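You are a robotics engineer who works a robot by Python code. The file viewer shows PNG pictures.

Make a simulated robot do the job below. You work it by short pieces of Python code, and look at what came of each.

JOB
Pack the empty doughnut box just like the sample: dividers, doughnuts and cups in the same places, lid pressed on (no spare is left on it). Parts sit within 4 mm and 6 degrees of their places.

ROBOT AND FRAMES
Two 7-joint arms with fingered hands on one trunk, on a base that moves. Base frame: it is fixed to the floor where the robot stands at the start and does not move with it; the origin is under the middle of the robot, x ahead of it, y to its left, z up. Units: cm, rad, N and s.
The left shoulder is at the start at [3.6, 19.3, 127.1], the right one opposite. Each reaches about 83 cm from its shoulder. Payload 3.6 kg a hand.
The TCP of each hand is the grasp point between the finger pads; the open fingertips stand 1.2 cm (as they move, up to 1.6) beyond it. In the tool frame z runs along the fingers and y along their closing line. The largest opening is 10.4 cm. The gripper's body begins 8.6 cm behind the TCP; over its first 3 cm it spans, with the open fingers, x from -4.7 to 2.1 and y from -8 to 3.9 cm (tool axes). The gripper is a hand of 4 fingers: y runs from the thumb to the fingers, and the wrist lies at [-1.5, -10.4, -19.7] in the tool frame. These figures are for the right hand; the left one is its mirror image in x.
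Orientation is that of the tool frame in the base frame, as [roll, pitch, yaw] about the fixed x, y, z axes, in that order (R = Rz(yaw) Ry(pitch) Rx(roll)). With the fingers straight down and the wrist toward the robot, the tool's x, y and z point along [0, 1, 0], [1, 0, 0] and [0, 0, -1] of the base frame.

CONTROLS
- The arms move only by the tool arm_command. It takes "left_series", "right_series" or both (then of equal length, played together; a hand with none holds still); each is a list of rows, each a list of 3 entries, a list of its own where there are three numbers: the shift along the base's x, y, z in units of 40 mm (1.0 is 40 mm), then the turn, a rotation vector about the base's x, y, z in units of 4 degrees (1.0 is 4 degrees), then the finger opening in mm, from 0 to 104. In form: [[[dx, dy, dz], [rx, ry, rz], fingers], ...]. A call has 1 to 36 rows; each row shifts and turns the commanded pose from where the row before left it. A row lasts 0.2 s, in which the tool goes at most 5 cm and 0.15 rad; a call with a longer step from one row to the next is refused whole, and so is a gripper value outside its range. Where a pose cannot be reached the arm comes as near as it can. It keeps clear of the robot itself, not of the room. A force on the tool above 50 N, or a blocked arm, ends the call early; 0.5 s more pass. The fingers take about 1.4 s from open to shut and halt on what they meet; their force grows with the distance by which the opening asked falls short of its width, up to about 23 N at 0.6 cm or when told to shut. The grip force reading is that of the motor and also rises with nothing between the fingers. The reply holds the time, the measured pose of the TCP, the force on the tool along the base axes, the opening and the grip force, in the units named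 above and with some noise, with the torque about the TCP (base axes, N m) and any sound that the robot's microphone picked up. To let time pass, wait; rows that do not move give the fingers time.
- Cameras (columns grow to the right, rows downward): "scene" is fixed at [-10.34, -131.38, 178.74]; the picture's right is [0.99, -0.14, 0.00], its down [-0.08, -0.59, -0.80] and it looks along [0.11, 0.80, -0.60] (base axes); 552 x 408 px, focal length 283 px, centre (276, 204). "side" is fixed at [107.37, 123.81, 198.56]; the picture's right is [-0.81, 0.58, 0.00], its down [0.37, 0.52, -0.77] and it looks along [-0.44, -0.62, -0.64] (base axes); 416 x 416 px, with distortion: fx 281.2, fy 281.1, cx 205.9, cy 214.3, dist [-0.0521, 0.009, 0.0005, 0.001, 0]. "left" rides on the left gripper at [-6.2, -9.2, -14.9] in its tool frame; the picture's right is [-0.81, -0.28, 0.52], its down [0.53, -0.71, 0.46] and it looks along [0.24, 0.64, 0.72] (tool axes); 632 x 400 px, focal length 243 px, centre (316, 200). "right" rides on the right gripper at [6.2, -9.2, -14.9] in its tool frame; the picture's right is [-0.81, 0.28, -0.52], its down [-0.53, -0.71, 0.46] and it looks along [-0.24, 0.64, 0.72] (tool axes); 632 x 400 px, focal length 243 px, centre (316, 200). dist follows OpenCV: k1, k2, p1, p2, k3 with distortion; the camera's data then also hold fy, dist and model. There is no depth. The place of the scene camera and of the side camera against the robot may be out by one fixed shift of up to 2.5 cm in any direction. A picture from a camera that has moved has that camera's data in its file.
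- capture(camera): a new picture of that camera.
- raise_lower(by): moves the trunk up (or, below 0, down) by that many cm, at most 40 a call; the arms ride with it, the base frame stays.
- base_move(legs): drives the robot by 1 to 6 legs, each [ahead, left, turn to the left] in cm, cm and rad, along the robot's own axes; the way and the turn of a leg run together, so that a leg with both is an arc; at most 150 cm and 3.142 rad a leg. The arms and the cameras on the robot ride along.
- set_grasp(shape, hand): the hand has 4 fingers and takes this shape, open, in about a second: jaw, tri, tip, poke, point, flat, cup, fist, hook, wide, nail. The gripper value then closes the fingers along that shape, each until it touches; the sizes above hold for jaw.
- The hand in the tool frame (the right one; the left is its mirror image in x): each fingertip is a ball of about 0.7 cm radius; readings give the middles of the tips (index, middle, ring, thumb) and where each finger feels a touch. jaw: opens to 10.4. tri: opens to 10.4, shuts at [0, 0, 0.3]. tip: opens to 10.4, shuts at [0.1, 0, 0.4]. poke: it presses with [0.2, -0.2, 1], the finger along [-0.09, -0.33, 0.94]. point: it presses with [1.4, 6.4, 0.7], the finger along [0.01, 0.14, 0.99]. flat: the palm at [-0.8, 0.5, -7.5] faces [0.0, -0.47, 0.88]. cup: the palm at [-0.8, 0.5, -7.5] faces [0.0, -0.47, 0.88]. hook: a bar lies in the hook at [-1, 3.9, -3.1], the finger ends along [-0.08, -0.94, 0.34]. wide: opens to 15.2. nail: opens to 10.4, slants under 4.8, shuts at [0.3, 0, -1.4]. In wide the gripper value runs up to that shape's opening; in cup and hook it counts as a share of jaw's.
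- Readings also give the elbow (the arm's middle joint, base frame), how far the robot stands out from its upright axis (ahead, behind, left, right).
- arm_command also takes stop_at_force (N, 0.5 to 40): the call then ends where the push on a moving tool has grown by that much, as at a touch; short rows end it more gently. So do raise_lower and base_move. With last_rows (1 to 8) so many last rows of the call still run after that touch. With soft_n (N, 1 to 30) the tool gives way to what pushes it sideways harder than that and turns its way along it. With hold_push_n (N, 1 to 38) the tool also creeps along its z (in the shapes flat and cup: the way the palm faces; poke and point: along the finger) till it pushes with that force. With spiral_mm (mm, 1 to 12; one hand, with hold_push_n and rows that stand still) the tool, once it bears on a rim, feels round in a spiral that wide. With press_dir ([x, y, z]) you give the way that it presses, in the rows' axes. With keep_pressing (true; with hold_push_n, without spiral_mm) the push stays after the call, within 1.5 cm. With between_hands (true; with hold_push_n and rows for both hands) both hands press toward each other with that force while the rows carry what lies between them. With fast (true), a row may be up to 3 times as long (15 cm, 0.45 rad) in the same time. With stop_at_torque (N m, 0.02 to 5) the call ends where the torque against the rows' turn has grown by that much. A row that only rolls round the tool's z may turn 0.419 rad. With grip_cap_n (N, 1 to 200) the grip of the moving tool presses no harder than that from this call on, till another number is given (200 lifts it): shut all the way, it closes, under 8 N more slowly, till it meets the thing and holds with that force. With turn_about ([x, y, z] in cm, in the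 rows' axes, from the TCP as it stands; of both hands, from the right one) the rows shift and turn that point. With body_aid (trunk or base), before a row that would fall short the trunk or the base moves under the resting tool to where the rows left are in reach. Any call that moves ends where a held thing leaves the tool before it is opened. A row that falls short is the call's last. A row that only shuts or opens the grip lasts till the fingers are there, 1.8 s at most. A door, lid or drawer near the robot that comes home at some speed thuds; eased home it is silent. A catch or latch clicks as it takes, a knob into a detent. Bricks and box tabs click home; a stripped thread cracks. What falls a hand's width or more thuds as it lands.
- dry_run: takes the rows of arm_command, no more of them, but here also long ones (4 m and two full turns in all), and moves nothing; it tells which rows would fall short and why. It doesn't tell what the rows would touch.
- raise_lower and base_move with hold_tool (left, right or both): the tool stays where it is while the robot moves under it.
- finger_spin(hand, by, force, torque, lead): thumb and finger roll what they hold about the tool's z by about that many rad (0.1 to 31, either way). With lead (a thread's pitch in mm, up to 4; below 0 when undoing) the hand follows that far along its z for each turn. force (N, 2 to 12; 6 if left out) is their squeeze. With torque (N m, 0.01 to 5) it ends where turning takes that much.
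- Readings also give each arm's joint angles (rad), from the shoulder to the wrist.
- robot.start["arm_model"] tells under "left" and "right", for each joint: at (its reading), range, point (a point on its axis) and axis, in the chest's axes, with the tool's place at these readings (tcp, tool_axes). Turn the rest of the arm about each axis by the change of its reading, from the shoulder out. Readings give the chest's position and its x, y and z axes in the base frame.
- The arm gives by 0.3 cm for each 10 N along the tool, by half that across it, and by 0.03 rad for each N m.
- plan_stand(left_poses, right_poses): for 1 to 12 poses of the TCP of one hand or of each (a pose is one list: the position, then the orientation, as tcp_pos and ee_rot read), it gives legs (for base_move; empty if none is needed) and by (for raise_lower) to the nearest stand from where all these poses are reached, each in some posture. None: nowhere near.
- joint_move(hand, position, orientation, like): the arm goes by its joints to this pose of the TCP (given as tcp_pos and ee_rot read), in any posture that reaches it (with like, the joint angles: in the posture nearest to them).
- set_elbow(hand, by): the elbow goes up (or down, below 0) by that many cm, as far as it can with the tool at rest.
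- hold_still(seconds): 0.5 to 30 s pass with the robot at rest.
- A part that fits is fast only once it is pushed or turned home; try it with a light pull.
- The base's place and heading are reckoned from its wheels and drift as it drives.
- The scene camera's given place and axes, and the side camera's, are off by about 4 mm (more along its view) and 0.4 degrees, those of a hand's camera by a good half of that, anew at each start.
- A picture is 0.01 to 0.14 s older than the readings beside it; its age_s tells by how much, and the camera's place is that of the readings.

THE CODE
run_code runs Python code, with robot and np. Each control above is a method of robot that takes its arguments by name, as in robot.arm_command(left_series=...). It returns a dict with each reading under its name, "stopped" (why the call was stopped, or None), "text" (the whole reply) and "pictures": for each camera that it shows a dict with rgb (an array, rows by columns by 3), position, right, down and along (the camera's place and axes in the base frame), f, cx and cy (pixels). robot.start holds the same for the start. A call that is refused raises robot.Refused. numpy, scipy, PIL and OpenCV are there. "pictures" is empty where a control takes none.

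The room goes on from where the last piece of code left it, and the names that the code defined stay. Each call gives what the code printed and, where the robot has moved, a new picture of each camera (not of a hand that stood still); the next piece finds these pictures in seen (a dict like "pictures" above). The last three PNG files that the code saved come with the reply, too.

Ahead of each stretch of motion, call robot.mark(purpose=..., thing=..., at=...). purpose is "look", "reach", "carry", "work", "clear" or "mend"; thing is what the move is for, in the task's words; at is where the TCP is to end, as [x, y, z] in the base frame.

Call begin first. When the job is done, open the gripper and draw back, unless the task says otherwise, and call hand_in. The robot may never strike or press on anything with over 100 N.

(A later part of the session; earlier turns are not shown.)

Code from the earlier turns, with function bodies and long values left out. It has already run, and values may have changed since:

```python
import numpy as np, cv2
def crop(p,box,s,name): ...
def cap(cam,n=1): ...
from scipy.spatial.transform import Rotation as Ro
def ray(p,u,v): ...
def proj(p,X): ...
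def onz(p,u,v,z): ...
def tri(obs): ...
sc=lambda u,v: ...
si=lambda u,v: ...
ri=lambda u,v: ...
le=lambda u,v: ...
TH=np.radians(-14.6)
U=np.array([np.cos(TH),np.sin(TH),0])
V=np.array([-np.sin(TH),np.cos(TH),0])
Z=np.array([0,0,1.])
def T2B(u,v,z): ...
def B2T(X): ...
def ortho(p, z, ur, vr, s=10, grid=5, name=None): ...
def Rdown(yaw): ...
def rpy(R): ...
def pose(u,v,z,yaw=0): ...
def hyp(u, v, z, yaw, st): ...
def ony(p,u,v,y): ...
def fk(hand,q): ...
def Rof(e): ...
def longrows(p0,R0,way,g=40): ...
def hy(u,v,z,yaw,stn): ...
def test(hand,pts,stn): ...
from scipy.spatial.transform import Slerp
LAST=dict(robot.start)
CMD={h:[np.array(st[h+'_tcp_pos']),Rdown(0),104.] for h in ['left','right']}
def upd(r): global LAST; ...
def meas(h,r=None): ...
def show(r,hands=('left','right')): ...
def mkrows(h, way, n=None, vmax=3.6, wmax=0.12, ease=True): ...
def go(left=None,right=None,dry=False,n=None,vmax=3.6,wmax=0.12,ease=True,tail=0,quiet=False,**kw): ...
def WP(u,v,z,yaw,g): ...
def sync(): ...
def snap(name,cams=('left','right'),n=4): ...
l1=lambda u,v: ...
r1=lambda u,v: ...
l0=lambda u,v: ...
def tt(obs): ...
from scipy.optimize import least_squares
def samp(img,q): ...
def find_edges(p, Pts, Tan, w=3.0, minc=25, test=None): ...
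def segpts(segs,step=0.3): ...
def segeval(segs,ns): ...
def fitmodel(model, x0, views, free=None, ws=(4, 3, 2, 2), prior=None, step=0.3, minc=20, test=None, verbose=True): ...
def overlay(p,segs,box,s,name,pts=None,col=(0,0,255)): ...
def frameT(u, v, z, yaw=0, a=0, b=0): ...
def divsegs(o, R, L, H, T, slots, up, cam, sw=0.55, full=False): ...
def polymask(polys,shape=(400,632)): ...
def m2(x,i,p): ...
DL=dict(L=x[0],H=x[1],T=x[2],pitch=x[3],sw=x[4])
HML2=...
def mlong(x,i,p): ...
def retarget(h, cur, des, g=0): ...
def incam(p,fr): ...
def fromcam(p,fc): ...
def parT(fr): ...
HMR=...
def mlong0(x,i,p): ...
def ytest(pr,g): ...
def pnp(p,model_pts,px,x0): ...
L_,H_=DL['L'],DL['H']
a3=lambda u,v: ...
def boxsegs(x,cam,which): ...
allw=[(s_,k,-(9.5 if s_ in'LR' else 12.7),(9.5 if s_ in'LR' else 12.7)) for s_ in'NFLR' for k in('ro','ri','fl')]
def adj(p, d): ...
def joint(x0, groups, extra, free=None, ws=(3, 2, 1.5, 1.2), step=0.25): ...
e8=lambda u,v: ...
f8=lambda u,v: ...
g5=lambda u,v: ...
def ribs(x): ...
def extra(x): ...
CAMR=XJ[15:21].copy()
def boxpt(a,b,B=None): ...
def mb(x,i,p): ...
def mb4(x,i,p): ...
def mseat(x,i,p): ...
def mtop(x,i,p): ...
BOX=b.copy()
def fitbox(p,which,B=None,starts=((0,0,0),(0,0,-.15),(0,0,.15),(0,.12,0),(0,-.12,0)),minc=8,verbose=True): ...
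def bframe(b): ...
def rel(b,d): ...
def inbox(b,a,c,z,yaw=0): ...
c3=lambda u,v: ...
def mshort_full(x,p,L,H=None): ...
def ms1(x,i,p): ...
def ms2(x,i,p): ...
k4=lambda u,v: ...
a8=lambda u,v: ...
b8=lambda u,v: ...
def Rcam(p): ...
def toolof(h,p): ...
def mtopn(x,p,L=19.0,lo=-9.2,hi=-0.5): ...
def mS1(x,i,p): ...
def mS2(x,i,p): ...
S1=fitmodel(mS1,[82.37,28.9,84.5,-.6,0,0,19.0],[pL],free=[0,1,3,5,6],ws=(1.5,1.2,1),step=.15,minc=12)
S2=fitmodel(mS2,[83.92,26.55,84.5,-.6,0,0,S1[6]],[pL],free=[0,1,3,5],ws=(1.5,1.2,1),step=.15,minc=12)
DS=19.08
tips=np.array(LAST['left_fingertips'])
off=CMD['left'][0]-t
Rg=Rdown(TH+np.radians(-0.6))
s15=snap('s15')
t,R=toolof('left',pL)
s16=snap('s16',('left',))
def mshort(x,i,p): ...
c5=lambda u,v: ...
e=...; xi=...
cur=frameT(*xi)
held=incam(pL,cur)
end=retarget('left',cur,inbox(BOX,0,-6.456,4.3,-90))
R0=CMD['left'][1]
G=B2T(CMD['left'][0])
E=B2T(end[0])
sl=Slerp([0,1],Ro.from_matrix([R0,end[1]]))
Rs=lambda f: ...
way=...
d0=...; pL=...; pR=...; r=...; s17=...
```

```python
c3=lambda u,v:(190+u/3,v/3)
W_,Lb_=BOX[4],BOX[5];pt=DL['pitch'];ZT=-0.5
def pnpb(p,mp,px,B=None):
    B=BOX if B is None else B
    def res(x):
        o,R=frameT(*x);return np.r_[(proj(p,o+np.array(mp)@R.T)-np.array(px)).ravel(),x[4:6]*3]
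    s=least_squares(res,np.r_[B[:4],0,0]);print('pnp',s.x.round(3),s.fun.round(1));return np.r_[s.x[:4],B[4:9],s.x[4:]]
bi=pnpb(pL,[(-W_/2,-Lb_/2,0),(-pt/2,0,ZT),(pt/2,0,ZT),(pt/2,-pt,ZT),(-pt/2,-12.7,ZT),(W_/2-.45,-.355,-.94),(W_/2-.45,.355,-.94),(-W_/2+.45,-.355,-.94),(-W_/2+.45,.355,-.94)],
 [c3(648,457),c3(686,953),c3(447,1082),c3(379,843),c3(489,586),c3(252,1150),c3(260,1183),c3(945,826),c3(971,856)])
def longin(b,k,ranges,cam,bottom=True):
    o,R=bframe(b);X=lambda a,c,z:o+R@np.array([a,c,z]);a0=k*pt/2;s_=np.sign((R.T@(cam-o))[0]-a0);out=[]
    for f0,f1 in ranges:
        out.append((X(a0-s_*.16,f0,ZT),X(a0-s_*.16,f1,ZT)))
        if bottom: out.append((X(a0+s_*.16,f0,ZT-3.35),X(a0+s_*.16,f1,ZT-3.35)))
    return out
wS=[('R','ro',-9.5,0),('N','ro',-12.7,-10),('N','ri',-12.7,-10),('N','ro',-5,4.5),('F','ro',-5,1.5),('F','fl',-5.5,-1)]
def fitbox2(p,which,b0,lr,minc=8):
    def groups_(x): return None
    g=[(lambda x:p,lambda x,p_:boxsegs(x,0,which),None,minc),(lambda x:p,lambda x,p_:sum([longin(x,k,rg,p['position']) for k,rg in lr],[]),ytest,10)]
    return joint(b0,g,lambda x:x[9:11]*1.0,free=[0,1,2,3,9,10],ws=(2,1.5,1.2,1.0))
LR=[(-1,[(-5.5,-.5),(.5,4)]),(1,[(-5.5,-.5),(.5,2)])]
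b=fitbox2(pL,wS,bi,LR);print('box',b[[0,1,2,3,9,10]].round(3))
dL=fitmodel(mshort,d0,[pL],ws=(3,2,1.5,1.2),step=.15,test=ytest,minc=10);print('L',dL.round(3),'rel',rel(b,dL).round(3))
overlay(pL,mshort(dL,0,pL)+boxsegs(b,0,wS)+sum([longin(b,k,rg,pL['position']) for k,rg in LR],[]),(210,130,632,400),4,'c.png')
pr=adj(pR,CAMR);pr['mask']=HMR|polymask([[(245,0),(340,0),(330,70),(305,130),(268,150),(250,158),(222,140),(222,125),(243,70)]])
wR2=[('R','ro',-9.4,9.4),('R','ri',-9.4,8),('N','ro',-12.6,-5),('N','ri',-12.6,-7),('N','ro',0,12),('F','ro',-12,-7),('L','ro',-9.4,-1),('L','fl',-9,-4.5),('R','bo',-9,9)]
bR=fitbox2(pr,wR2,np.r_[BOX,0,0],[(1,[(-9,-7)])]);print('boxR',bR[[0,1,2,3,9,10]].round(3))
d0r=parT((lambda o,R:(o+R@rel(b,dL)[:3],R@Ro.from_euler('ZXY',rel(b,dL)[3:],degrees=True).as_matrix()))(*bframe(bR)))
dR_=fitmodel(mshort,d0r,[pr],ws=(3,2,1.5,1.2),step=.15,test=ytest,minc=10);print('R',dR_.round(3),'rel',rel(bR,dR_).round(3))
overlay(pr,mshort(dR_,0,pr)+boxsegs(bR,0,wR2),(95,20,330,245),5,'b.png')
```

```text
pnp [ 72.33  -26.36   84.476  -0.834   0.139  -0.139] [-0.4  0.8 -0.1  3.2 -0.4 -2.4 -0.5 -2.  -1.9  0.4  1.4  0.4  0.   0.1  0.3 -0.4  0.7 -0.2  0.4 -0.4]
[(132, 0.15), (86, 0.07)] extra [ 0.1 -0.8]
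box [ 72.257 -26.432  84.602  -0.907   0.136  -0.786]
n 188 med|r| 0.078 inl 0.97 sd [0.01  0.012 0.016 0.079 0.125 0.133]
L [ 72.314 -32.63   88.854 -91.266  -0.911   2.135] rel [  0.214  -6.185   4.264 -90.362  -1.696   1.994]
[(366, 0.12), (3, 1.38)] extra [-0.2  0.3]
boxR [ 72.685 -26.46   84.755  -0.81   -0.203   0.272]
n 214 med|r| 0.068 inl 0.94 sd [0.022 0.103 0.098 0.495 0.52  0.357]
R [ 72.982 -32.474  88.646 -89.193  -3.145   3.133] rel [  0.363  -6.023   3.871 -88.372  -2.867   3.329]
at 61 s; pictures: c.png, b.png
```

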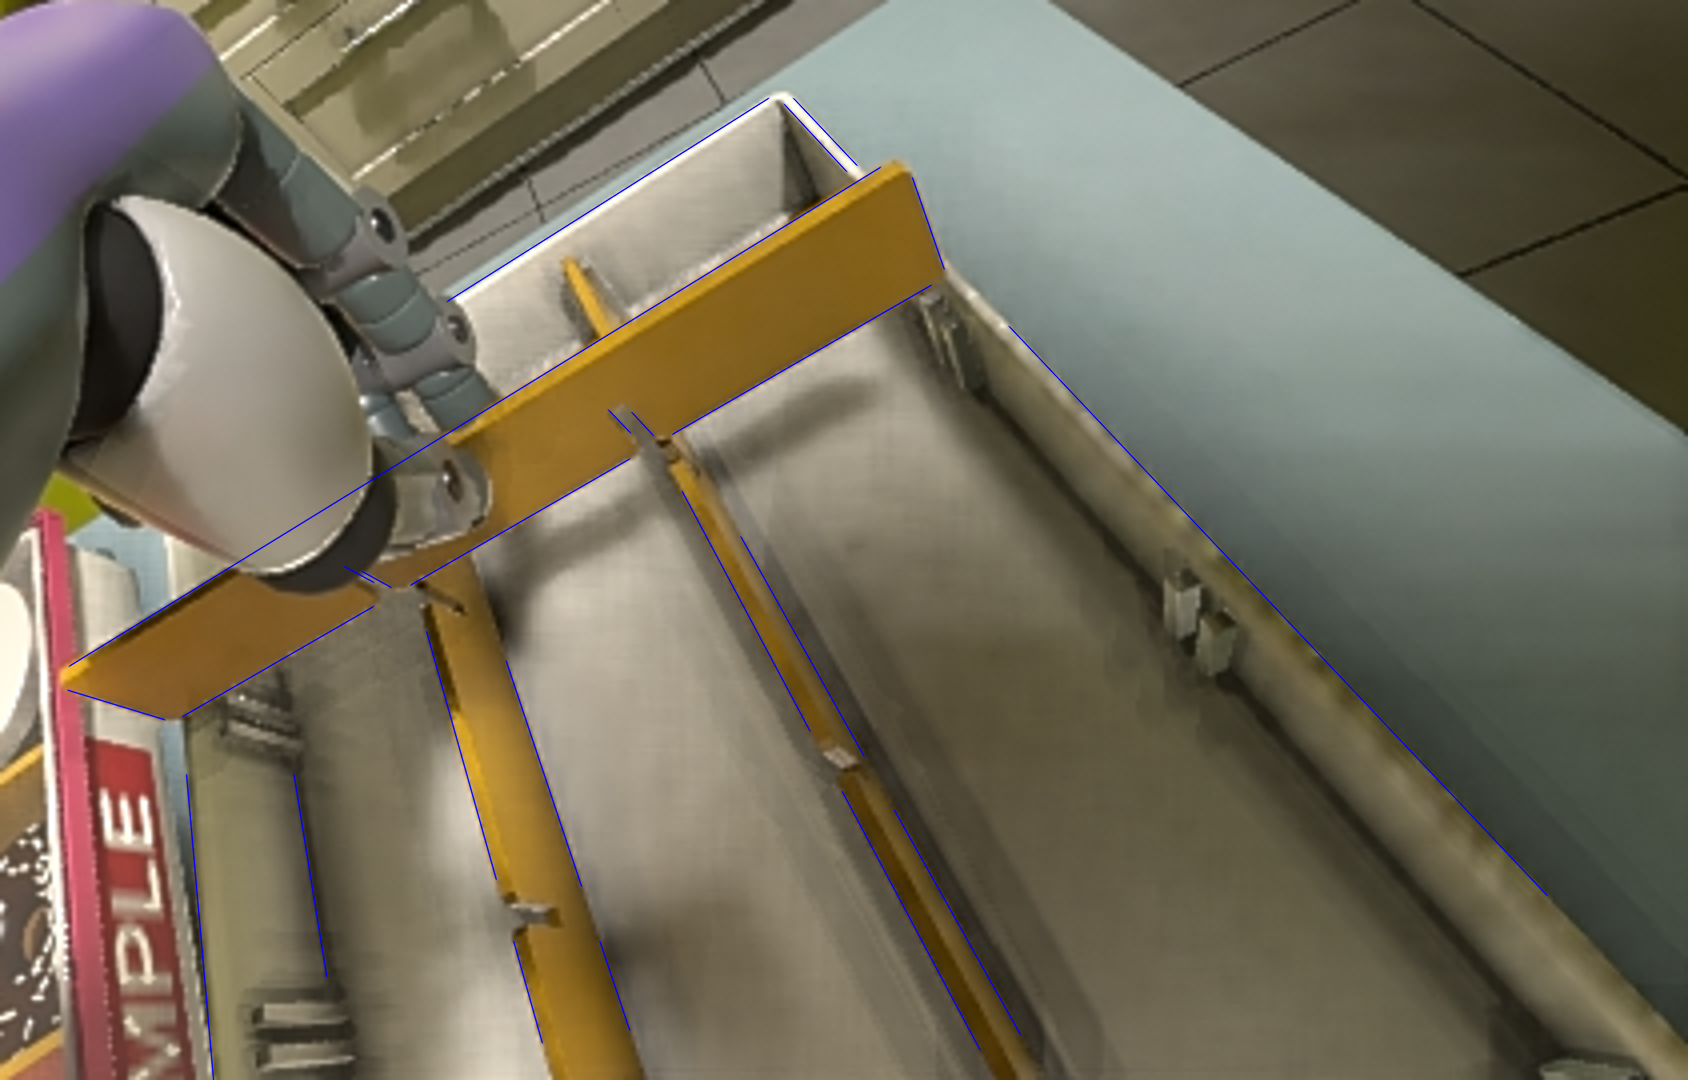

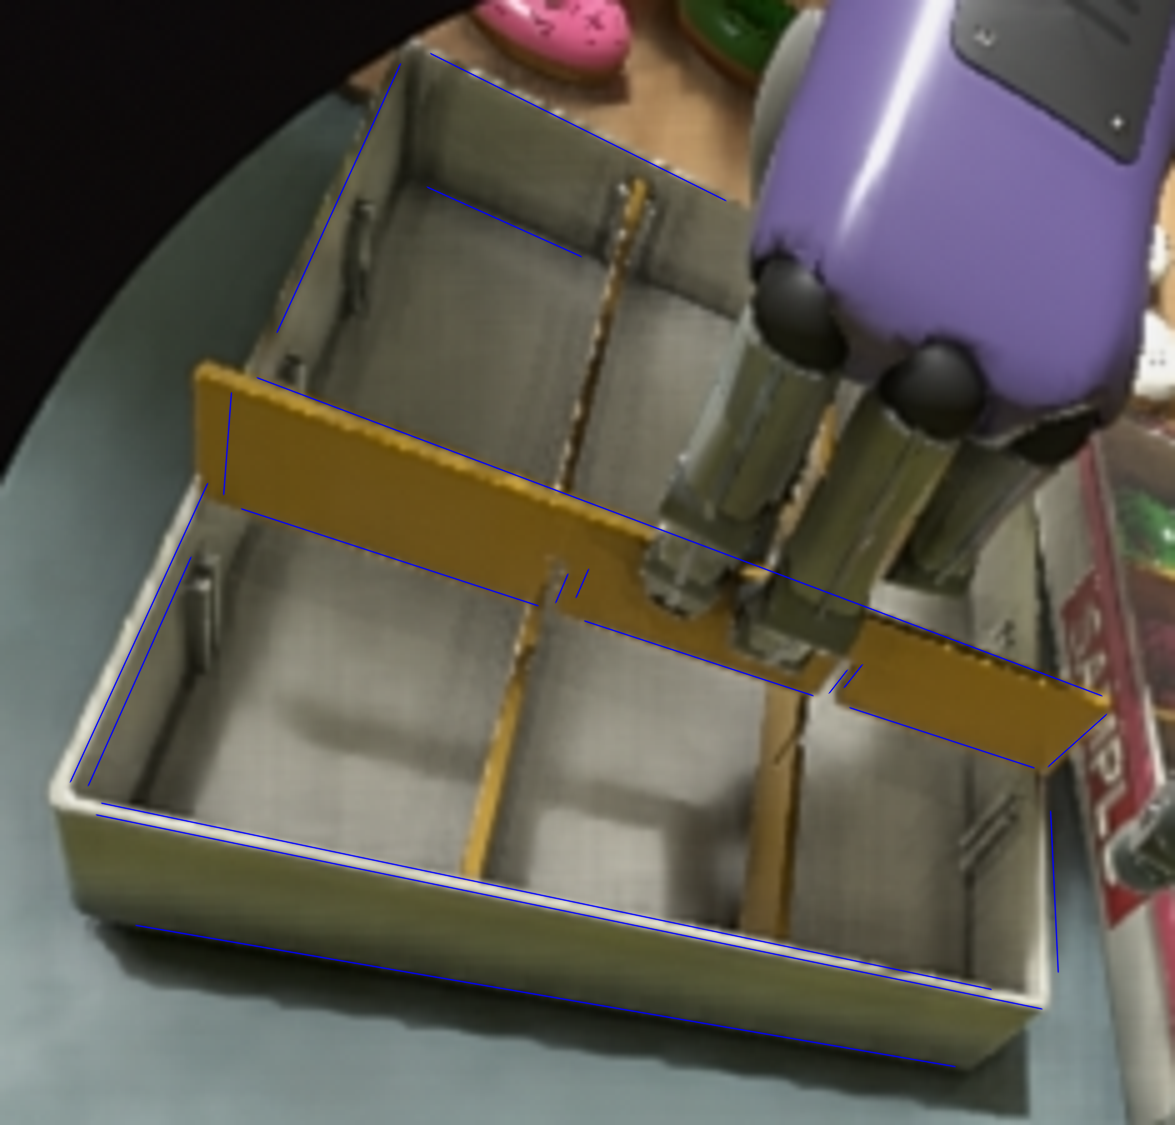

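```python
c4=lambda u,v:(210+u/4,130+v/4);r5=lambda u,v:(95+u/5,20+v/5)
def bX(b,a,c,z):
    o,R=bframe(b);return o+R@np.array([a,c,z])
def dX(d,a,c,z):
    o,R=frameT(*d);return o+R@np.array([a,c,z])
# x: box(11) , div(6), camR(6)
def ex(x):
    b=x[:11];d=x[11:17];pr_=adj(pr,x[17:23]);W2=b[4]/2
    Lp=[(bX(b,-W2+.45,-.355,-.94),c4(1180,580)),(bX(b,-W2+.45,.355,-.94),c4(1217,622)),(bX(b,W2-.45,-.355,-.94),c4(252,1018)),(bX(b,W2-.45,.355,-.94),c4(257,1060))]
    Rp=[(dX(d,0,-DS/2,0),r5(197,368)),(dX(d,.15,-DS/2,-H_),r5(200,497)),(dX(d,0,DS/2,0),r5(1110,702)),(dX(d,.15,DS/2,-H_),r5(1045,772)),(bX(b,-W2,-b[5]/2,0),r5(49,800)),(bX(b,W2,-b[5]/2,0),r5(1051,1009))]
    return np.concatenate([np.concatenate([proj(pL,a)-q for a,q in Lp]),np.concatenate([proj(pr_,a)-q for a,q in Rp])*2,b[9:11]*6,x[17:20]*1.5,x[20:23]*1.5])
x0=np.r_[b[:9],0,0,dL,np.zeros(6)]
s_=least_squares(lambda y:ex(np.r_[x0[:17],y]),np.zeros(6));x0[17:]=s_.x;print(s_.x.round(2),s_.fun.round(1))
g=[(lambda x:pL,lambda x,p_:boxsegs(x[:11],0,wS),None,8),(lambda x:pL,lambda x,p_:sum([longin(x[:11],k,rg,pL['position']) for k,rg in LR],[]),ytest,10),
 (lambda x:pL,lambda x,p_:mshort(x[11:17],0,p_),ytest,10),(lambda x:adj(pr,x[17:23]),lambda x,p_:mshort(x[11:17],0,p_),ytest,10),(lambda x:adj(pr,x[17:23]),lambda x,p_:boxsegs(x[:11],0,wR2),None,8)]
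XJ2=joint(x0,g,ex,free=[0,1,2,3,4,9,10]+list(range(11,23)),ws=(1.8,1.4,1.2,1.0),step=.2)
b=XJ2[:11];dL=XJ2[11:17];print(b.round(3),dL.round(3),XJ2[17:].round(2),'\nrel',rel(b,dL).round(3))
overlay(pL,mshort(dL,0,pL)+boxsegs(b,0,wS)+sum([longin(b,k,rg,pL['position']) for k,rg in LR],[]),(210,130,632,400),4,'c.png',pts=[bX(b,k*pt/2,j*pt,ZT) for k in(-1,1) for j in(-1,0)])
pr2=adj(pr,XJ2[17:])
overlay(pr2,mshort(dL,0,pr2)+boxsegs(b,0,wR2),(95,20,330,245),5,'b.png',pts=[bX(b,k*pt/2,j*pt,ZT) for k in(-1,1) for j in(-1,0)])
```

```text
[ 0.19  0.07 -0.03  0.05 -0.64  0.13] [ 0.7 -2.2  0.6 -2.5  2.2 -2.4  2.2 -2.2  2.4 -1.1  1.6 -0.  -0.3 -1.7 -0.2 -0.9 -2.5  2.6 -1.2  0.4  0.   0.   0.3  0.1 -0.   0.1 -1.   0.2]
[(163, 0.11), (111, 0.39), (140, 0.18), (178, 0.2), (484, 0.14)] extra [ 1.2 -0.6  1.1 -0.9  1.5 -0.6  1.5 -0.3  1.1 -1.1 -0.1 -0.3  0.4 -0.3 -0.1 -0.3 -2.8  1.4  0.3  0.8 -0.2 -0.8 -0.5 -0.  -0.   0.1  0.5 -0.2]
[ 72.31  -26.342  84.6    -0.867  19.873  26.27    0.249   3.914   4.103  -0.03   -0.139] [ 72.283 -32.673  88.837 -91.075  -0.546   2.961] [-0.36 -0.02 -0.    0.08  0.33 -0.14] 
rel [  0.079  -6.333   4.233 -90.208  -0.685   2.991]
at 61 s; pictures: c.png, b.png
```

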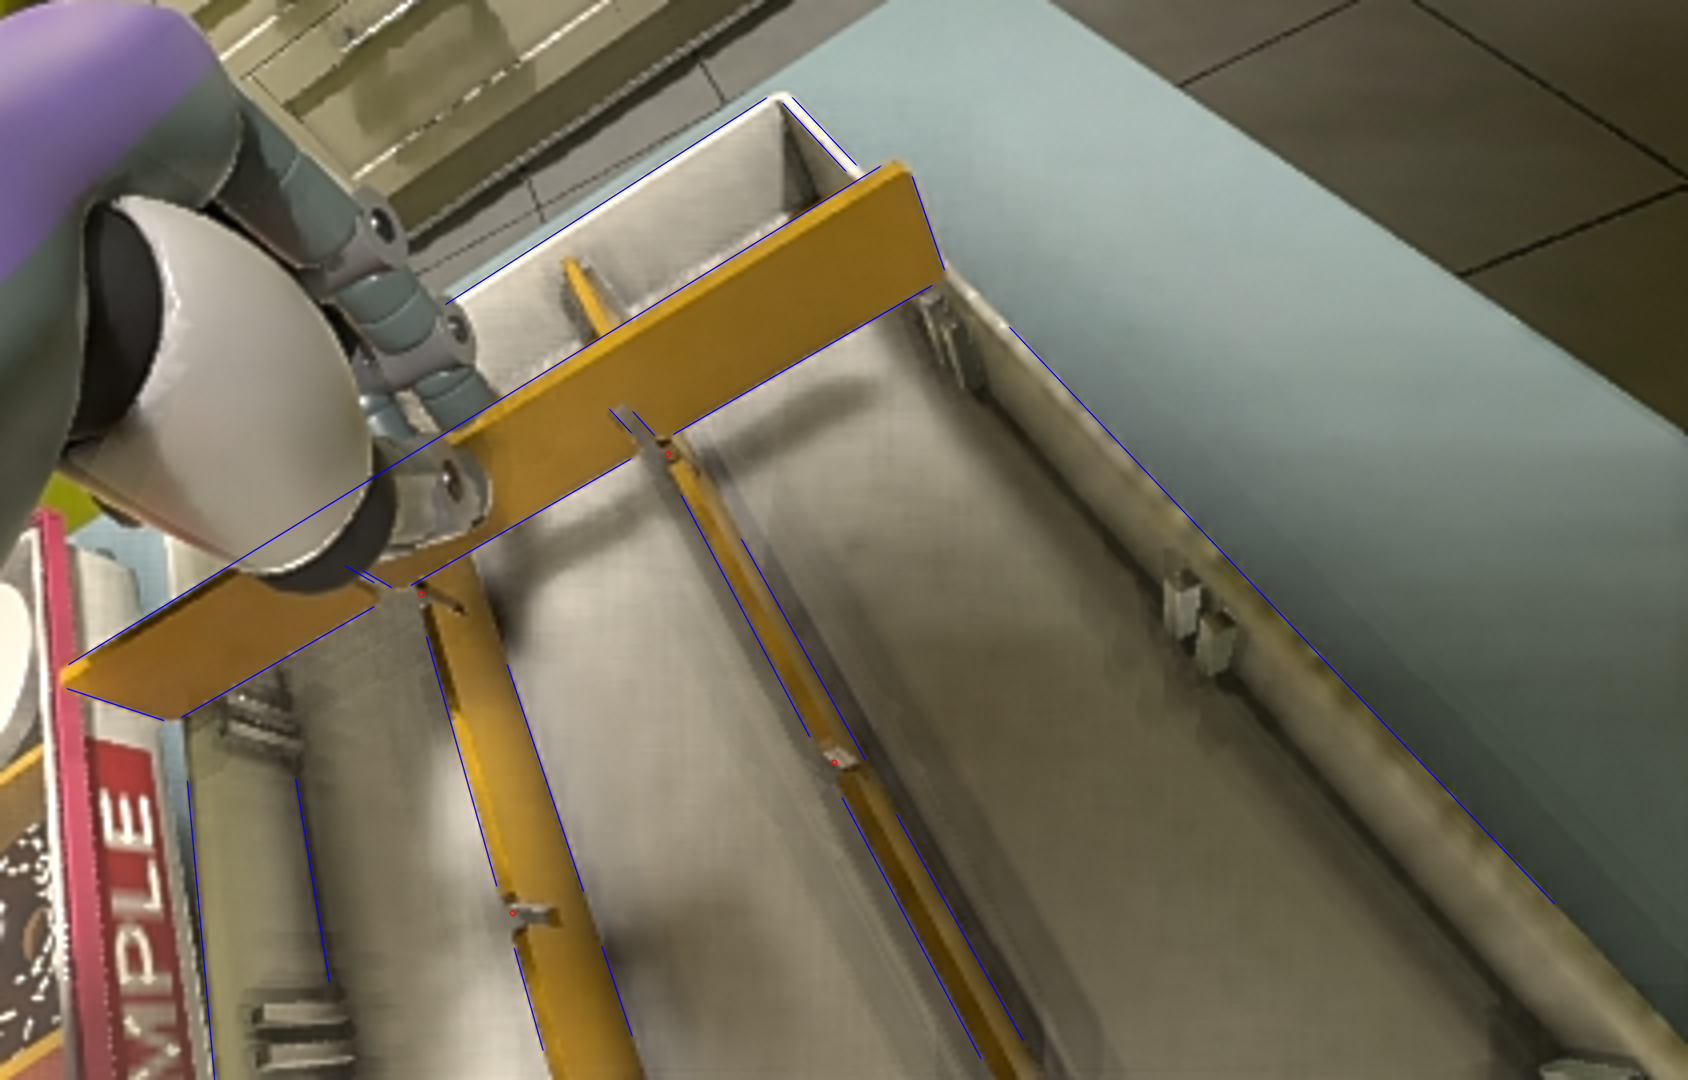

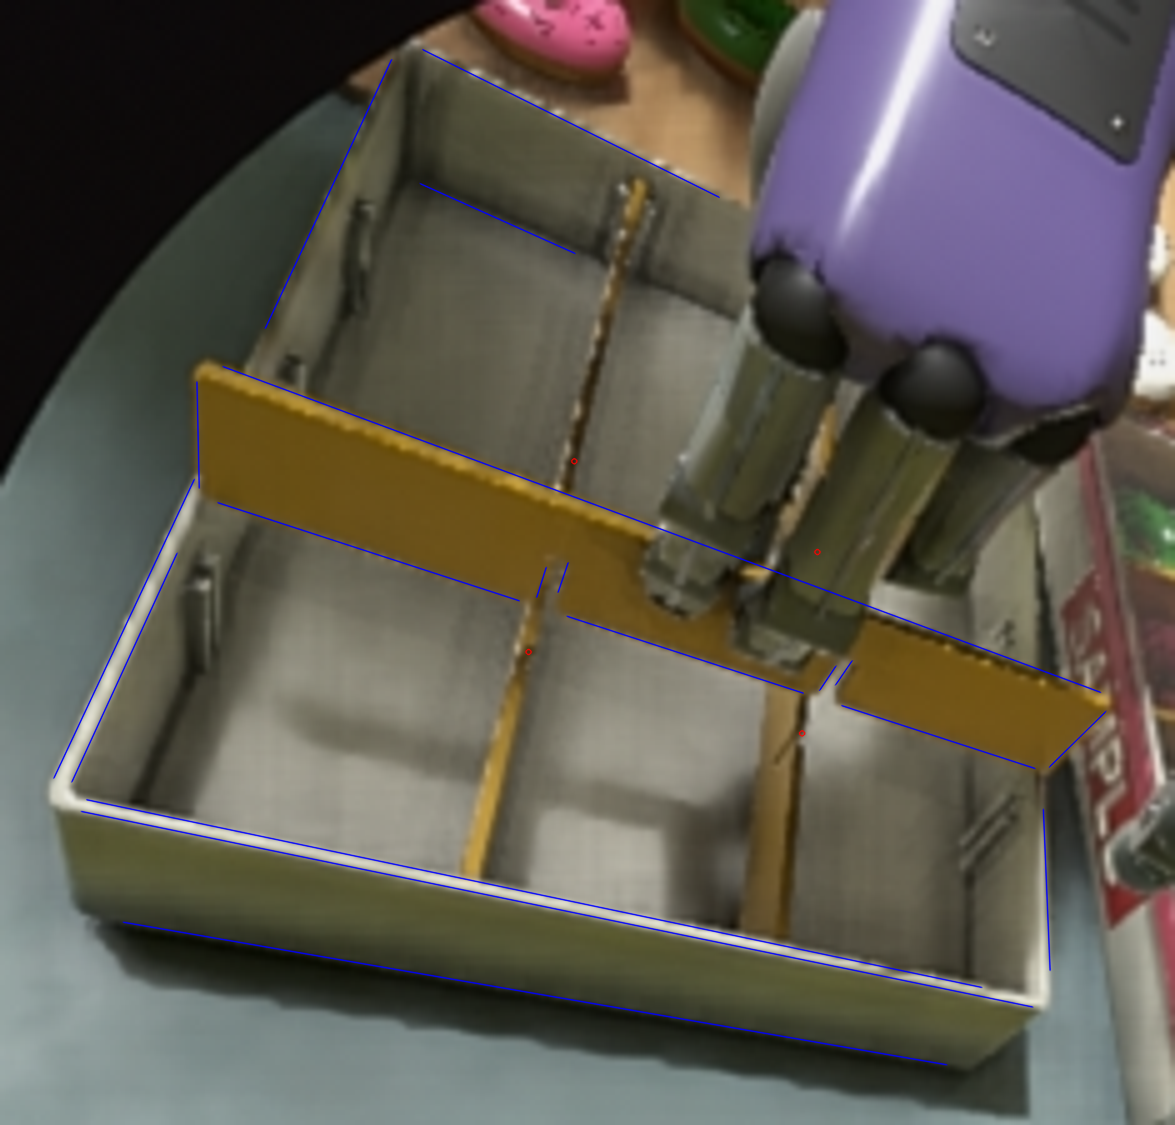

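```python
BOX[4]=19.87
cur=frameT(*dL);held=incam(pL,cur);BS=b.copy()
r=go([retarget('left',cur,inbox(b,0,-6.48,3.7,-90)),retarget('left',cur,inbox(b,0,-6.48,3.1,-90))],n=5,ease=False,stop_at_force=3.5)
CAMR2=XJ2[17:].copy()
RM=polymask([[(245,0),(340,0),(330,70),(305,135),(268,160),(250,168),(218,150),(218,125),(240,70)]])
def measure_short(name,b0,wS_,LR_,rm=RM,wR_=wR2):
    s_=snap(name);pL,pR=s_['left'],s_['right'];pL['mask']=HML2
    pr=adj(pR,CAMR);pr['mask']=HMR|rm
    d0=parT(fromcam(pL,held))
    d=fitmodel(mshort,d0,[pL],ws=(4,3,2,1.5,1.2),step=.15,test=ytest,minc=10)
    g=[(lambda x:pL,lambda x,p_:boxsegs(x[:11],0,wS_),None,8),(lambda x:pL,lambda x,p_:sum([longin(x[:11],k,rg,pL['position']) for k,rg in LR_],[]),ytest,10),
     (lambda x:pL,lambda x,p_:mshort(x[11:17],0,p_),ytest,10),(lambda x:adj(pr,x[17:23]),lambda x,p_:mshort(x[11:17],0,p_),ytest,10),(lambda x:adj(pr,x[17:23]),lambda x,p_:boxsegs(x[:11],0,wR_),None,8)]
    x=joint(np.r_[b0,d,CAMR2],g,lambda x:np.r_[x[9:11]*6,(x[17:20]-CAMR2[:3])*3,(x[20:23]-CAMR2[3:])*3],free=[0,1,2,3,9,10]+list(range(11,23)),ws=(2.2,1.6,1.2,1.0),step=.2)
    b=x[:11];dd=x[11:17];print('box',b[[0,1,2,3,9,10]].round(3),'div',dd.round(3),x[17:].round(2),'\nrel',rel(b,dd).round(3),'\nrel(left only div)',rel(b,d).round(3))
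    overlay(pL,mshort(dd,0,pL)+boxsegs(b,0,wS_)+sum([longin(b,k,rg,pL['position']) for k,rg in LR_],[]),(210,130,632,400),3,'c.png',pts=[bX(b,k*pt/2,j*pt,ZT) for k in(-1,1) for j in(-1,0,1)])
    pr2=adj(pr,x[17:])
    overlay(pr2,mshort(dd,0,pr2)+boxsegs(b,0,wR_),(95,20,330,245),4,'b.png')
    return b,dd,pL
b,dL,pL=measure_short('s18',BS,wS,LR)
```

```text
t 62.6 stopped: None
  left T [ 72.47 -32.9   87.3 ] yaw -91.65 zax [-0.007 -0.103 -0.995] F [ 0.1 -0.7  0.5] M [0.01 0.   0.03] w 0.01 gf 15.4
  | left_touch: [[-0.84, 0.13, 0.3], [1.03, 0.06, 0.35], -, [0.09, -0.19, 0.29]]
  | left joints allow a turn about the tool's z of: [0.349, 0.0]
  | stops so far: 1
n 193 med|r| 0.097 inl 0.97 sd [0.012 0.016 0.02  0.11  0.159 0.134]
[(161, 0.09), (103, 0.35), (143, 0.13), (165, 0.18), (478, 0.12)] extra [-0.3 -1.   0.2  0.3  0.3  0.1 -0.1 -0.1]
box [ 72.401 -26.414  84.535  -0.842  -0.056  -0.173] div [ 72.35  -33.008  87.696 -91.576   1.973  -0.604] [-0.3   0.09  0.09  0.12  0.28 -0.18] 
rel [  0.055  -6.597   3.154 -90.736   1.799  -0.551] 
rel(left only div) [  0.085  -6.55    3.2   -91.024   1.41   -1.079]
at 63 s; pictures: scene, left, side, c.png, b.png
```

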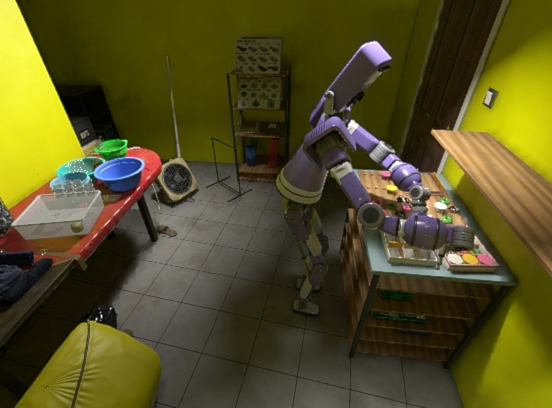

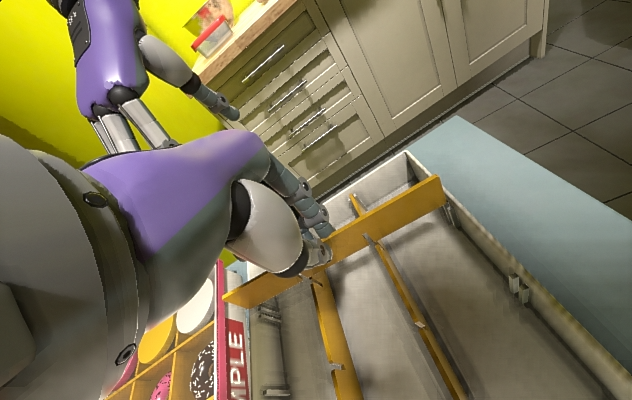

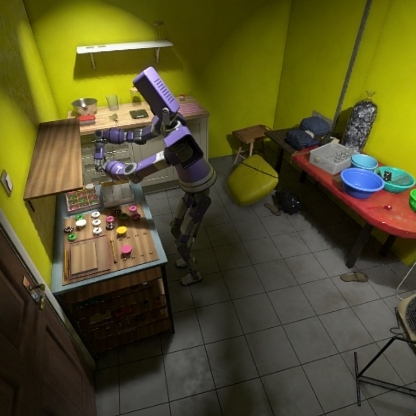

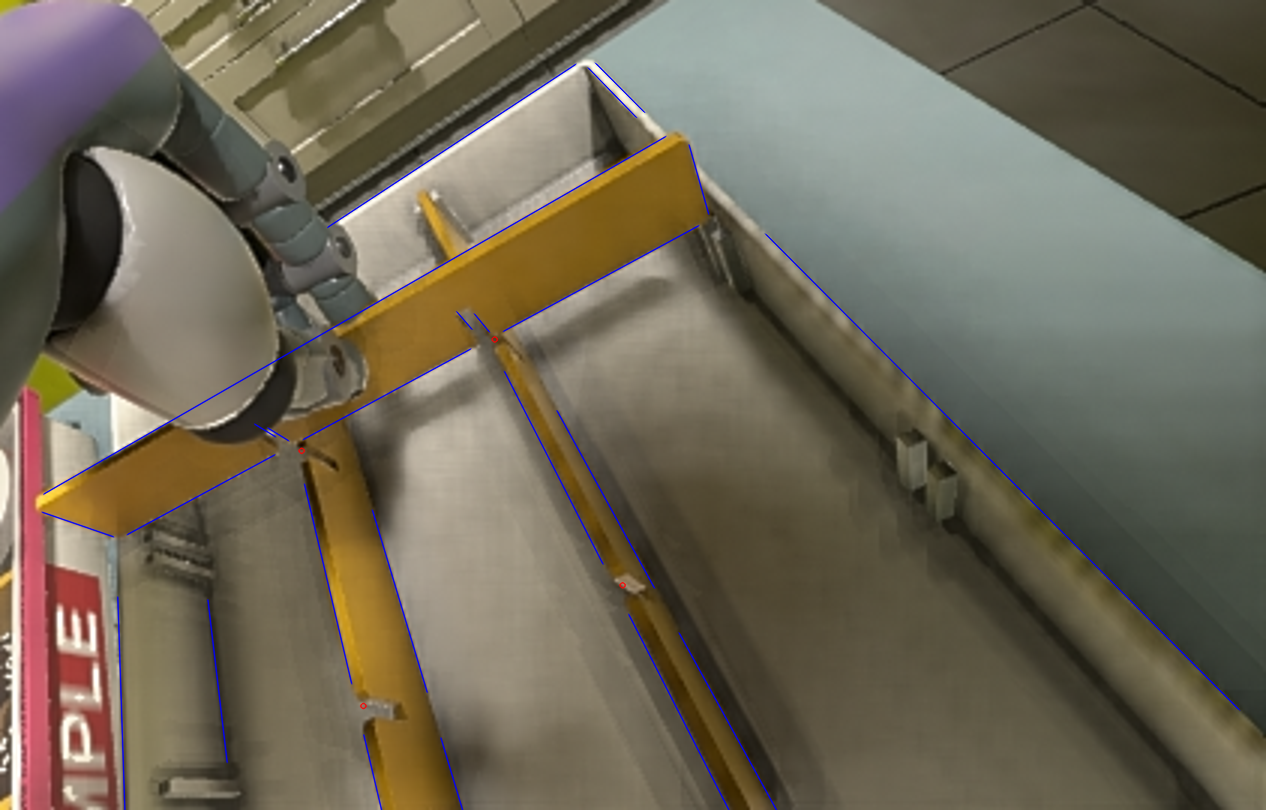

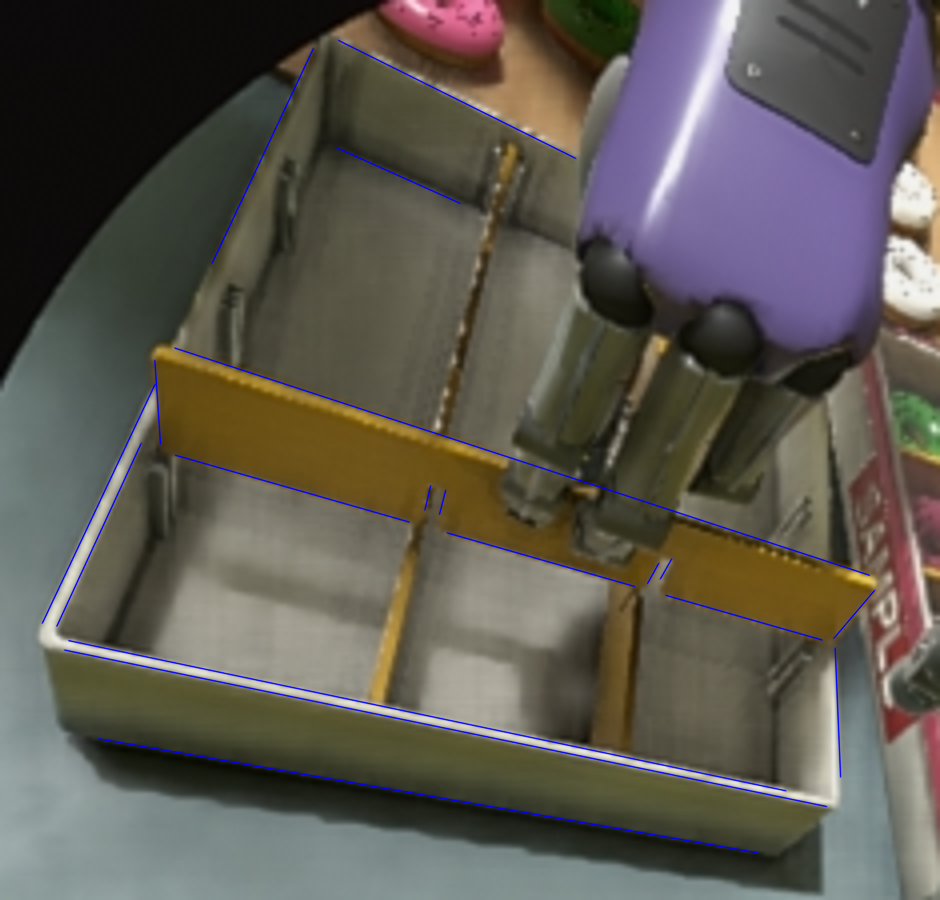

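```python
cur=frameT(*dL);held=incam(pL,cur)
r=go([retarget('left',cur,inbox(b,-.08,-6.48,3.4,-90)),retarget('left',cur,inbox(b,-.08,-6.48,2.6,-90))],n=5,ease=False,stop_at_force=3)
b,dL,pL=measure_short('s19',b,wS,LR)
```

```text
t 64.0 stopped: None
  left T [ 72.48 -32.7   87.01] yaw -91.02 zax [-0.037 -0.094 -0.995] F [0.8 0.8 0.7] M [0.01 0.02 0.02] w 0.0 gf 15.2
  | left_touch: [[-0.82, 0.14, 0.32], [0.92, 0.15, 0.23], -, [0.06, -0.23, 0.28]]
  | left joints allow a turn about the tool's z of: [0.175, -0.175]
  | stops so far: 1
n 181 med|r| 0.089 inl 0.98 sd [0.012 0.016 0.019 0.112 0.153 0.157]
[(160, 0.13), (101, 0.38), (135, 0.16), (154, 0.2), (482, 0.13)] extra [-0.2 -1.  -0.   0.1  0.3 -0.1  0.1  0. ]
box [ 72.379 -26.361  84.513  -0.918  -0.039  -0.172] div [ 72.37  -32.844  87.137 -91.474  -4.185   1.727] [-0.36  0.02  0.1   0.06  0.35 -0.12] 
rel [  0.102  -6.484   2.62  -90.554  -4.358   1.764] 
rel(left only div) [  0.155  -6.408   2.695 -91.047  -4.914   0.765]
at 64 s; pictures: scene, left, side, c.png, b.png
```

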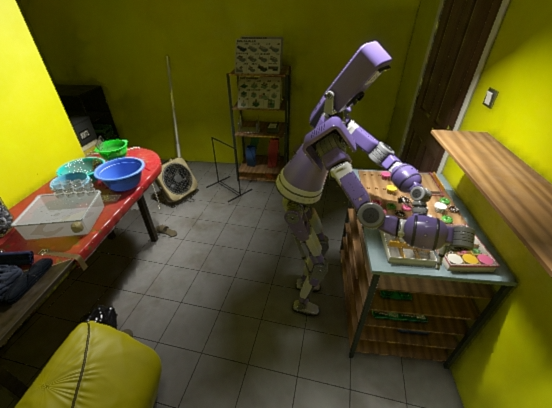

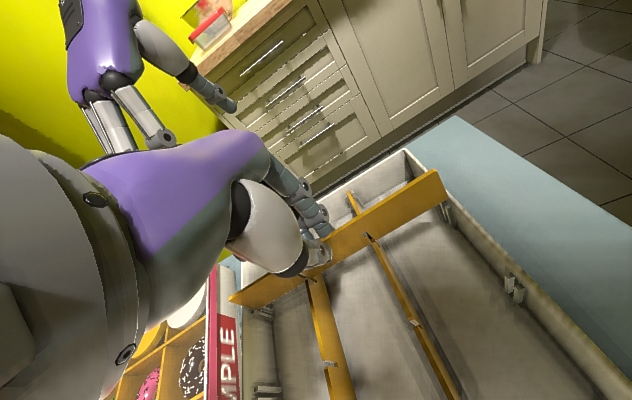

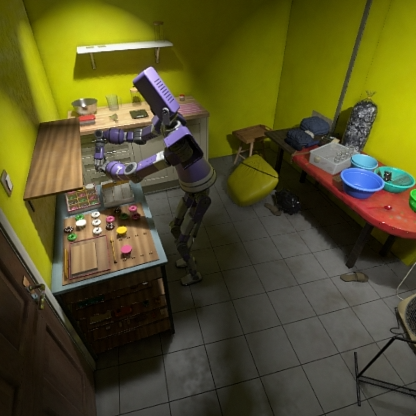

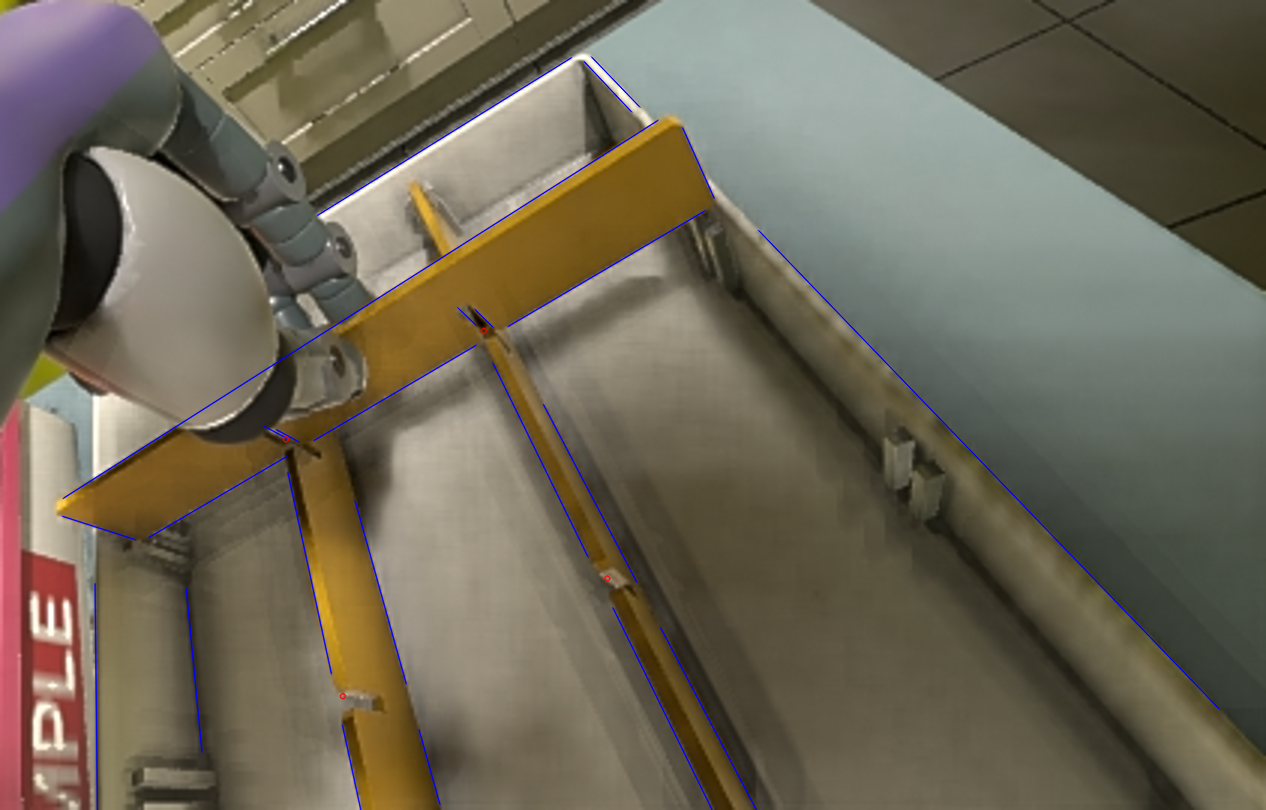

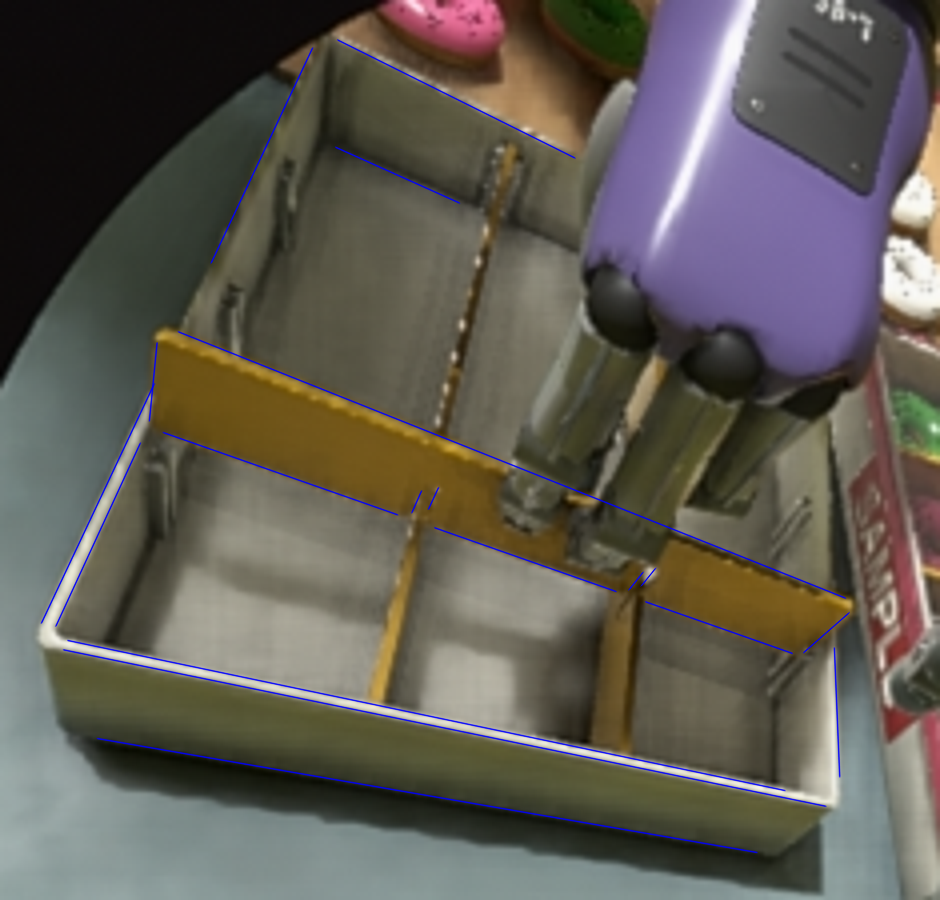

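```python
c=CMD['left']
dRp=Ro.from_rotvec(-V*np.radians(1.9)).as_matrix();dRy=Ro.from_rotvec(Z*np.radians(0.3)).as_matrix()
R1=dRy@dRp@c[1];print(B2T(c[1][:,2]).round(3),B2T(R1[:,2]).round(3))
p1=c[0]+0.1*U+0.08*Z
r=go([(p1,R1,0),(p1-0.85*Z,R1,0)],n=6,ease=False,stop_at_force=3)
held=incam(s17['left'],frameT(*XJ2[11:17]))
b,dL,pL=measure_short('s20',b,wS,LR)
```

```text
[-0.034 -0.099 -0.995] [-0.    -0.099 -0.995]
t 65.6 stopped: None
  left T [ 72.45 -32.77  85.96] yaw -90.58 zax [-0.002 -0.099 -0.995] F [ 0.5  0.3 -0.5] M [ 0.    0.   -0.03] w 0.01 gf 14.3
  | left_touch: [[-0.81, 0.11, 0.31], [1.0, 0.07, 0.29], -, [-0.08, -0.27, 0.33]]
  | left joints allow a turn about the tool's z of: [0.349, 0.0]
  | stops so far: 1
n 166 med|r| 0.145 inl 0.95 sd [0.016 0.022 0.027 0.152 0.214 0.202]
[(160, 0.14), (90, 0.37), (122, 0.15), (155, 0.13), (479, 0.11)] extra [-0.4 -0.5  0.2  0.1 -0.1 -0.1  0.1 -0. ]
box [ 72.456 -26.46   84.647  -0.776  -0.072  -0.079] div [ 72.368 -32.866  86.378 -90.825  -0.494  -0.204] [-0.3   0.02 -0.04  0.05  0.37 -0.15] 
rel [  0.001  -6.409   1.723 -90.048  -0.573  -0.133] 
rel(left only div) [  0.008  -6.381   1.758 -90.103  -0.597  -0.408]
at 66 s; pictures: scene, left, side, c.png, b.png
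```

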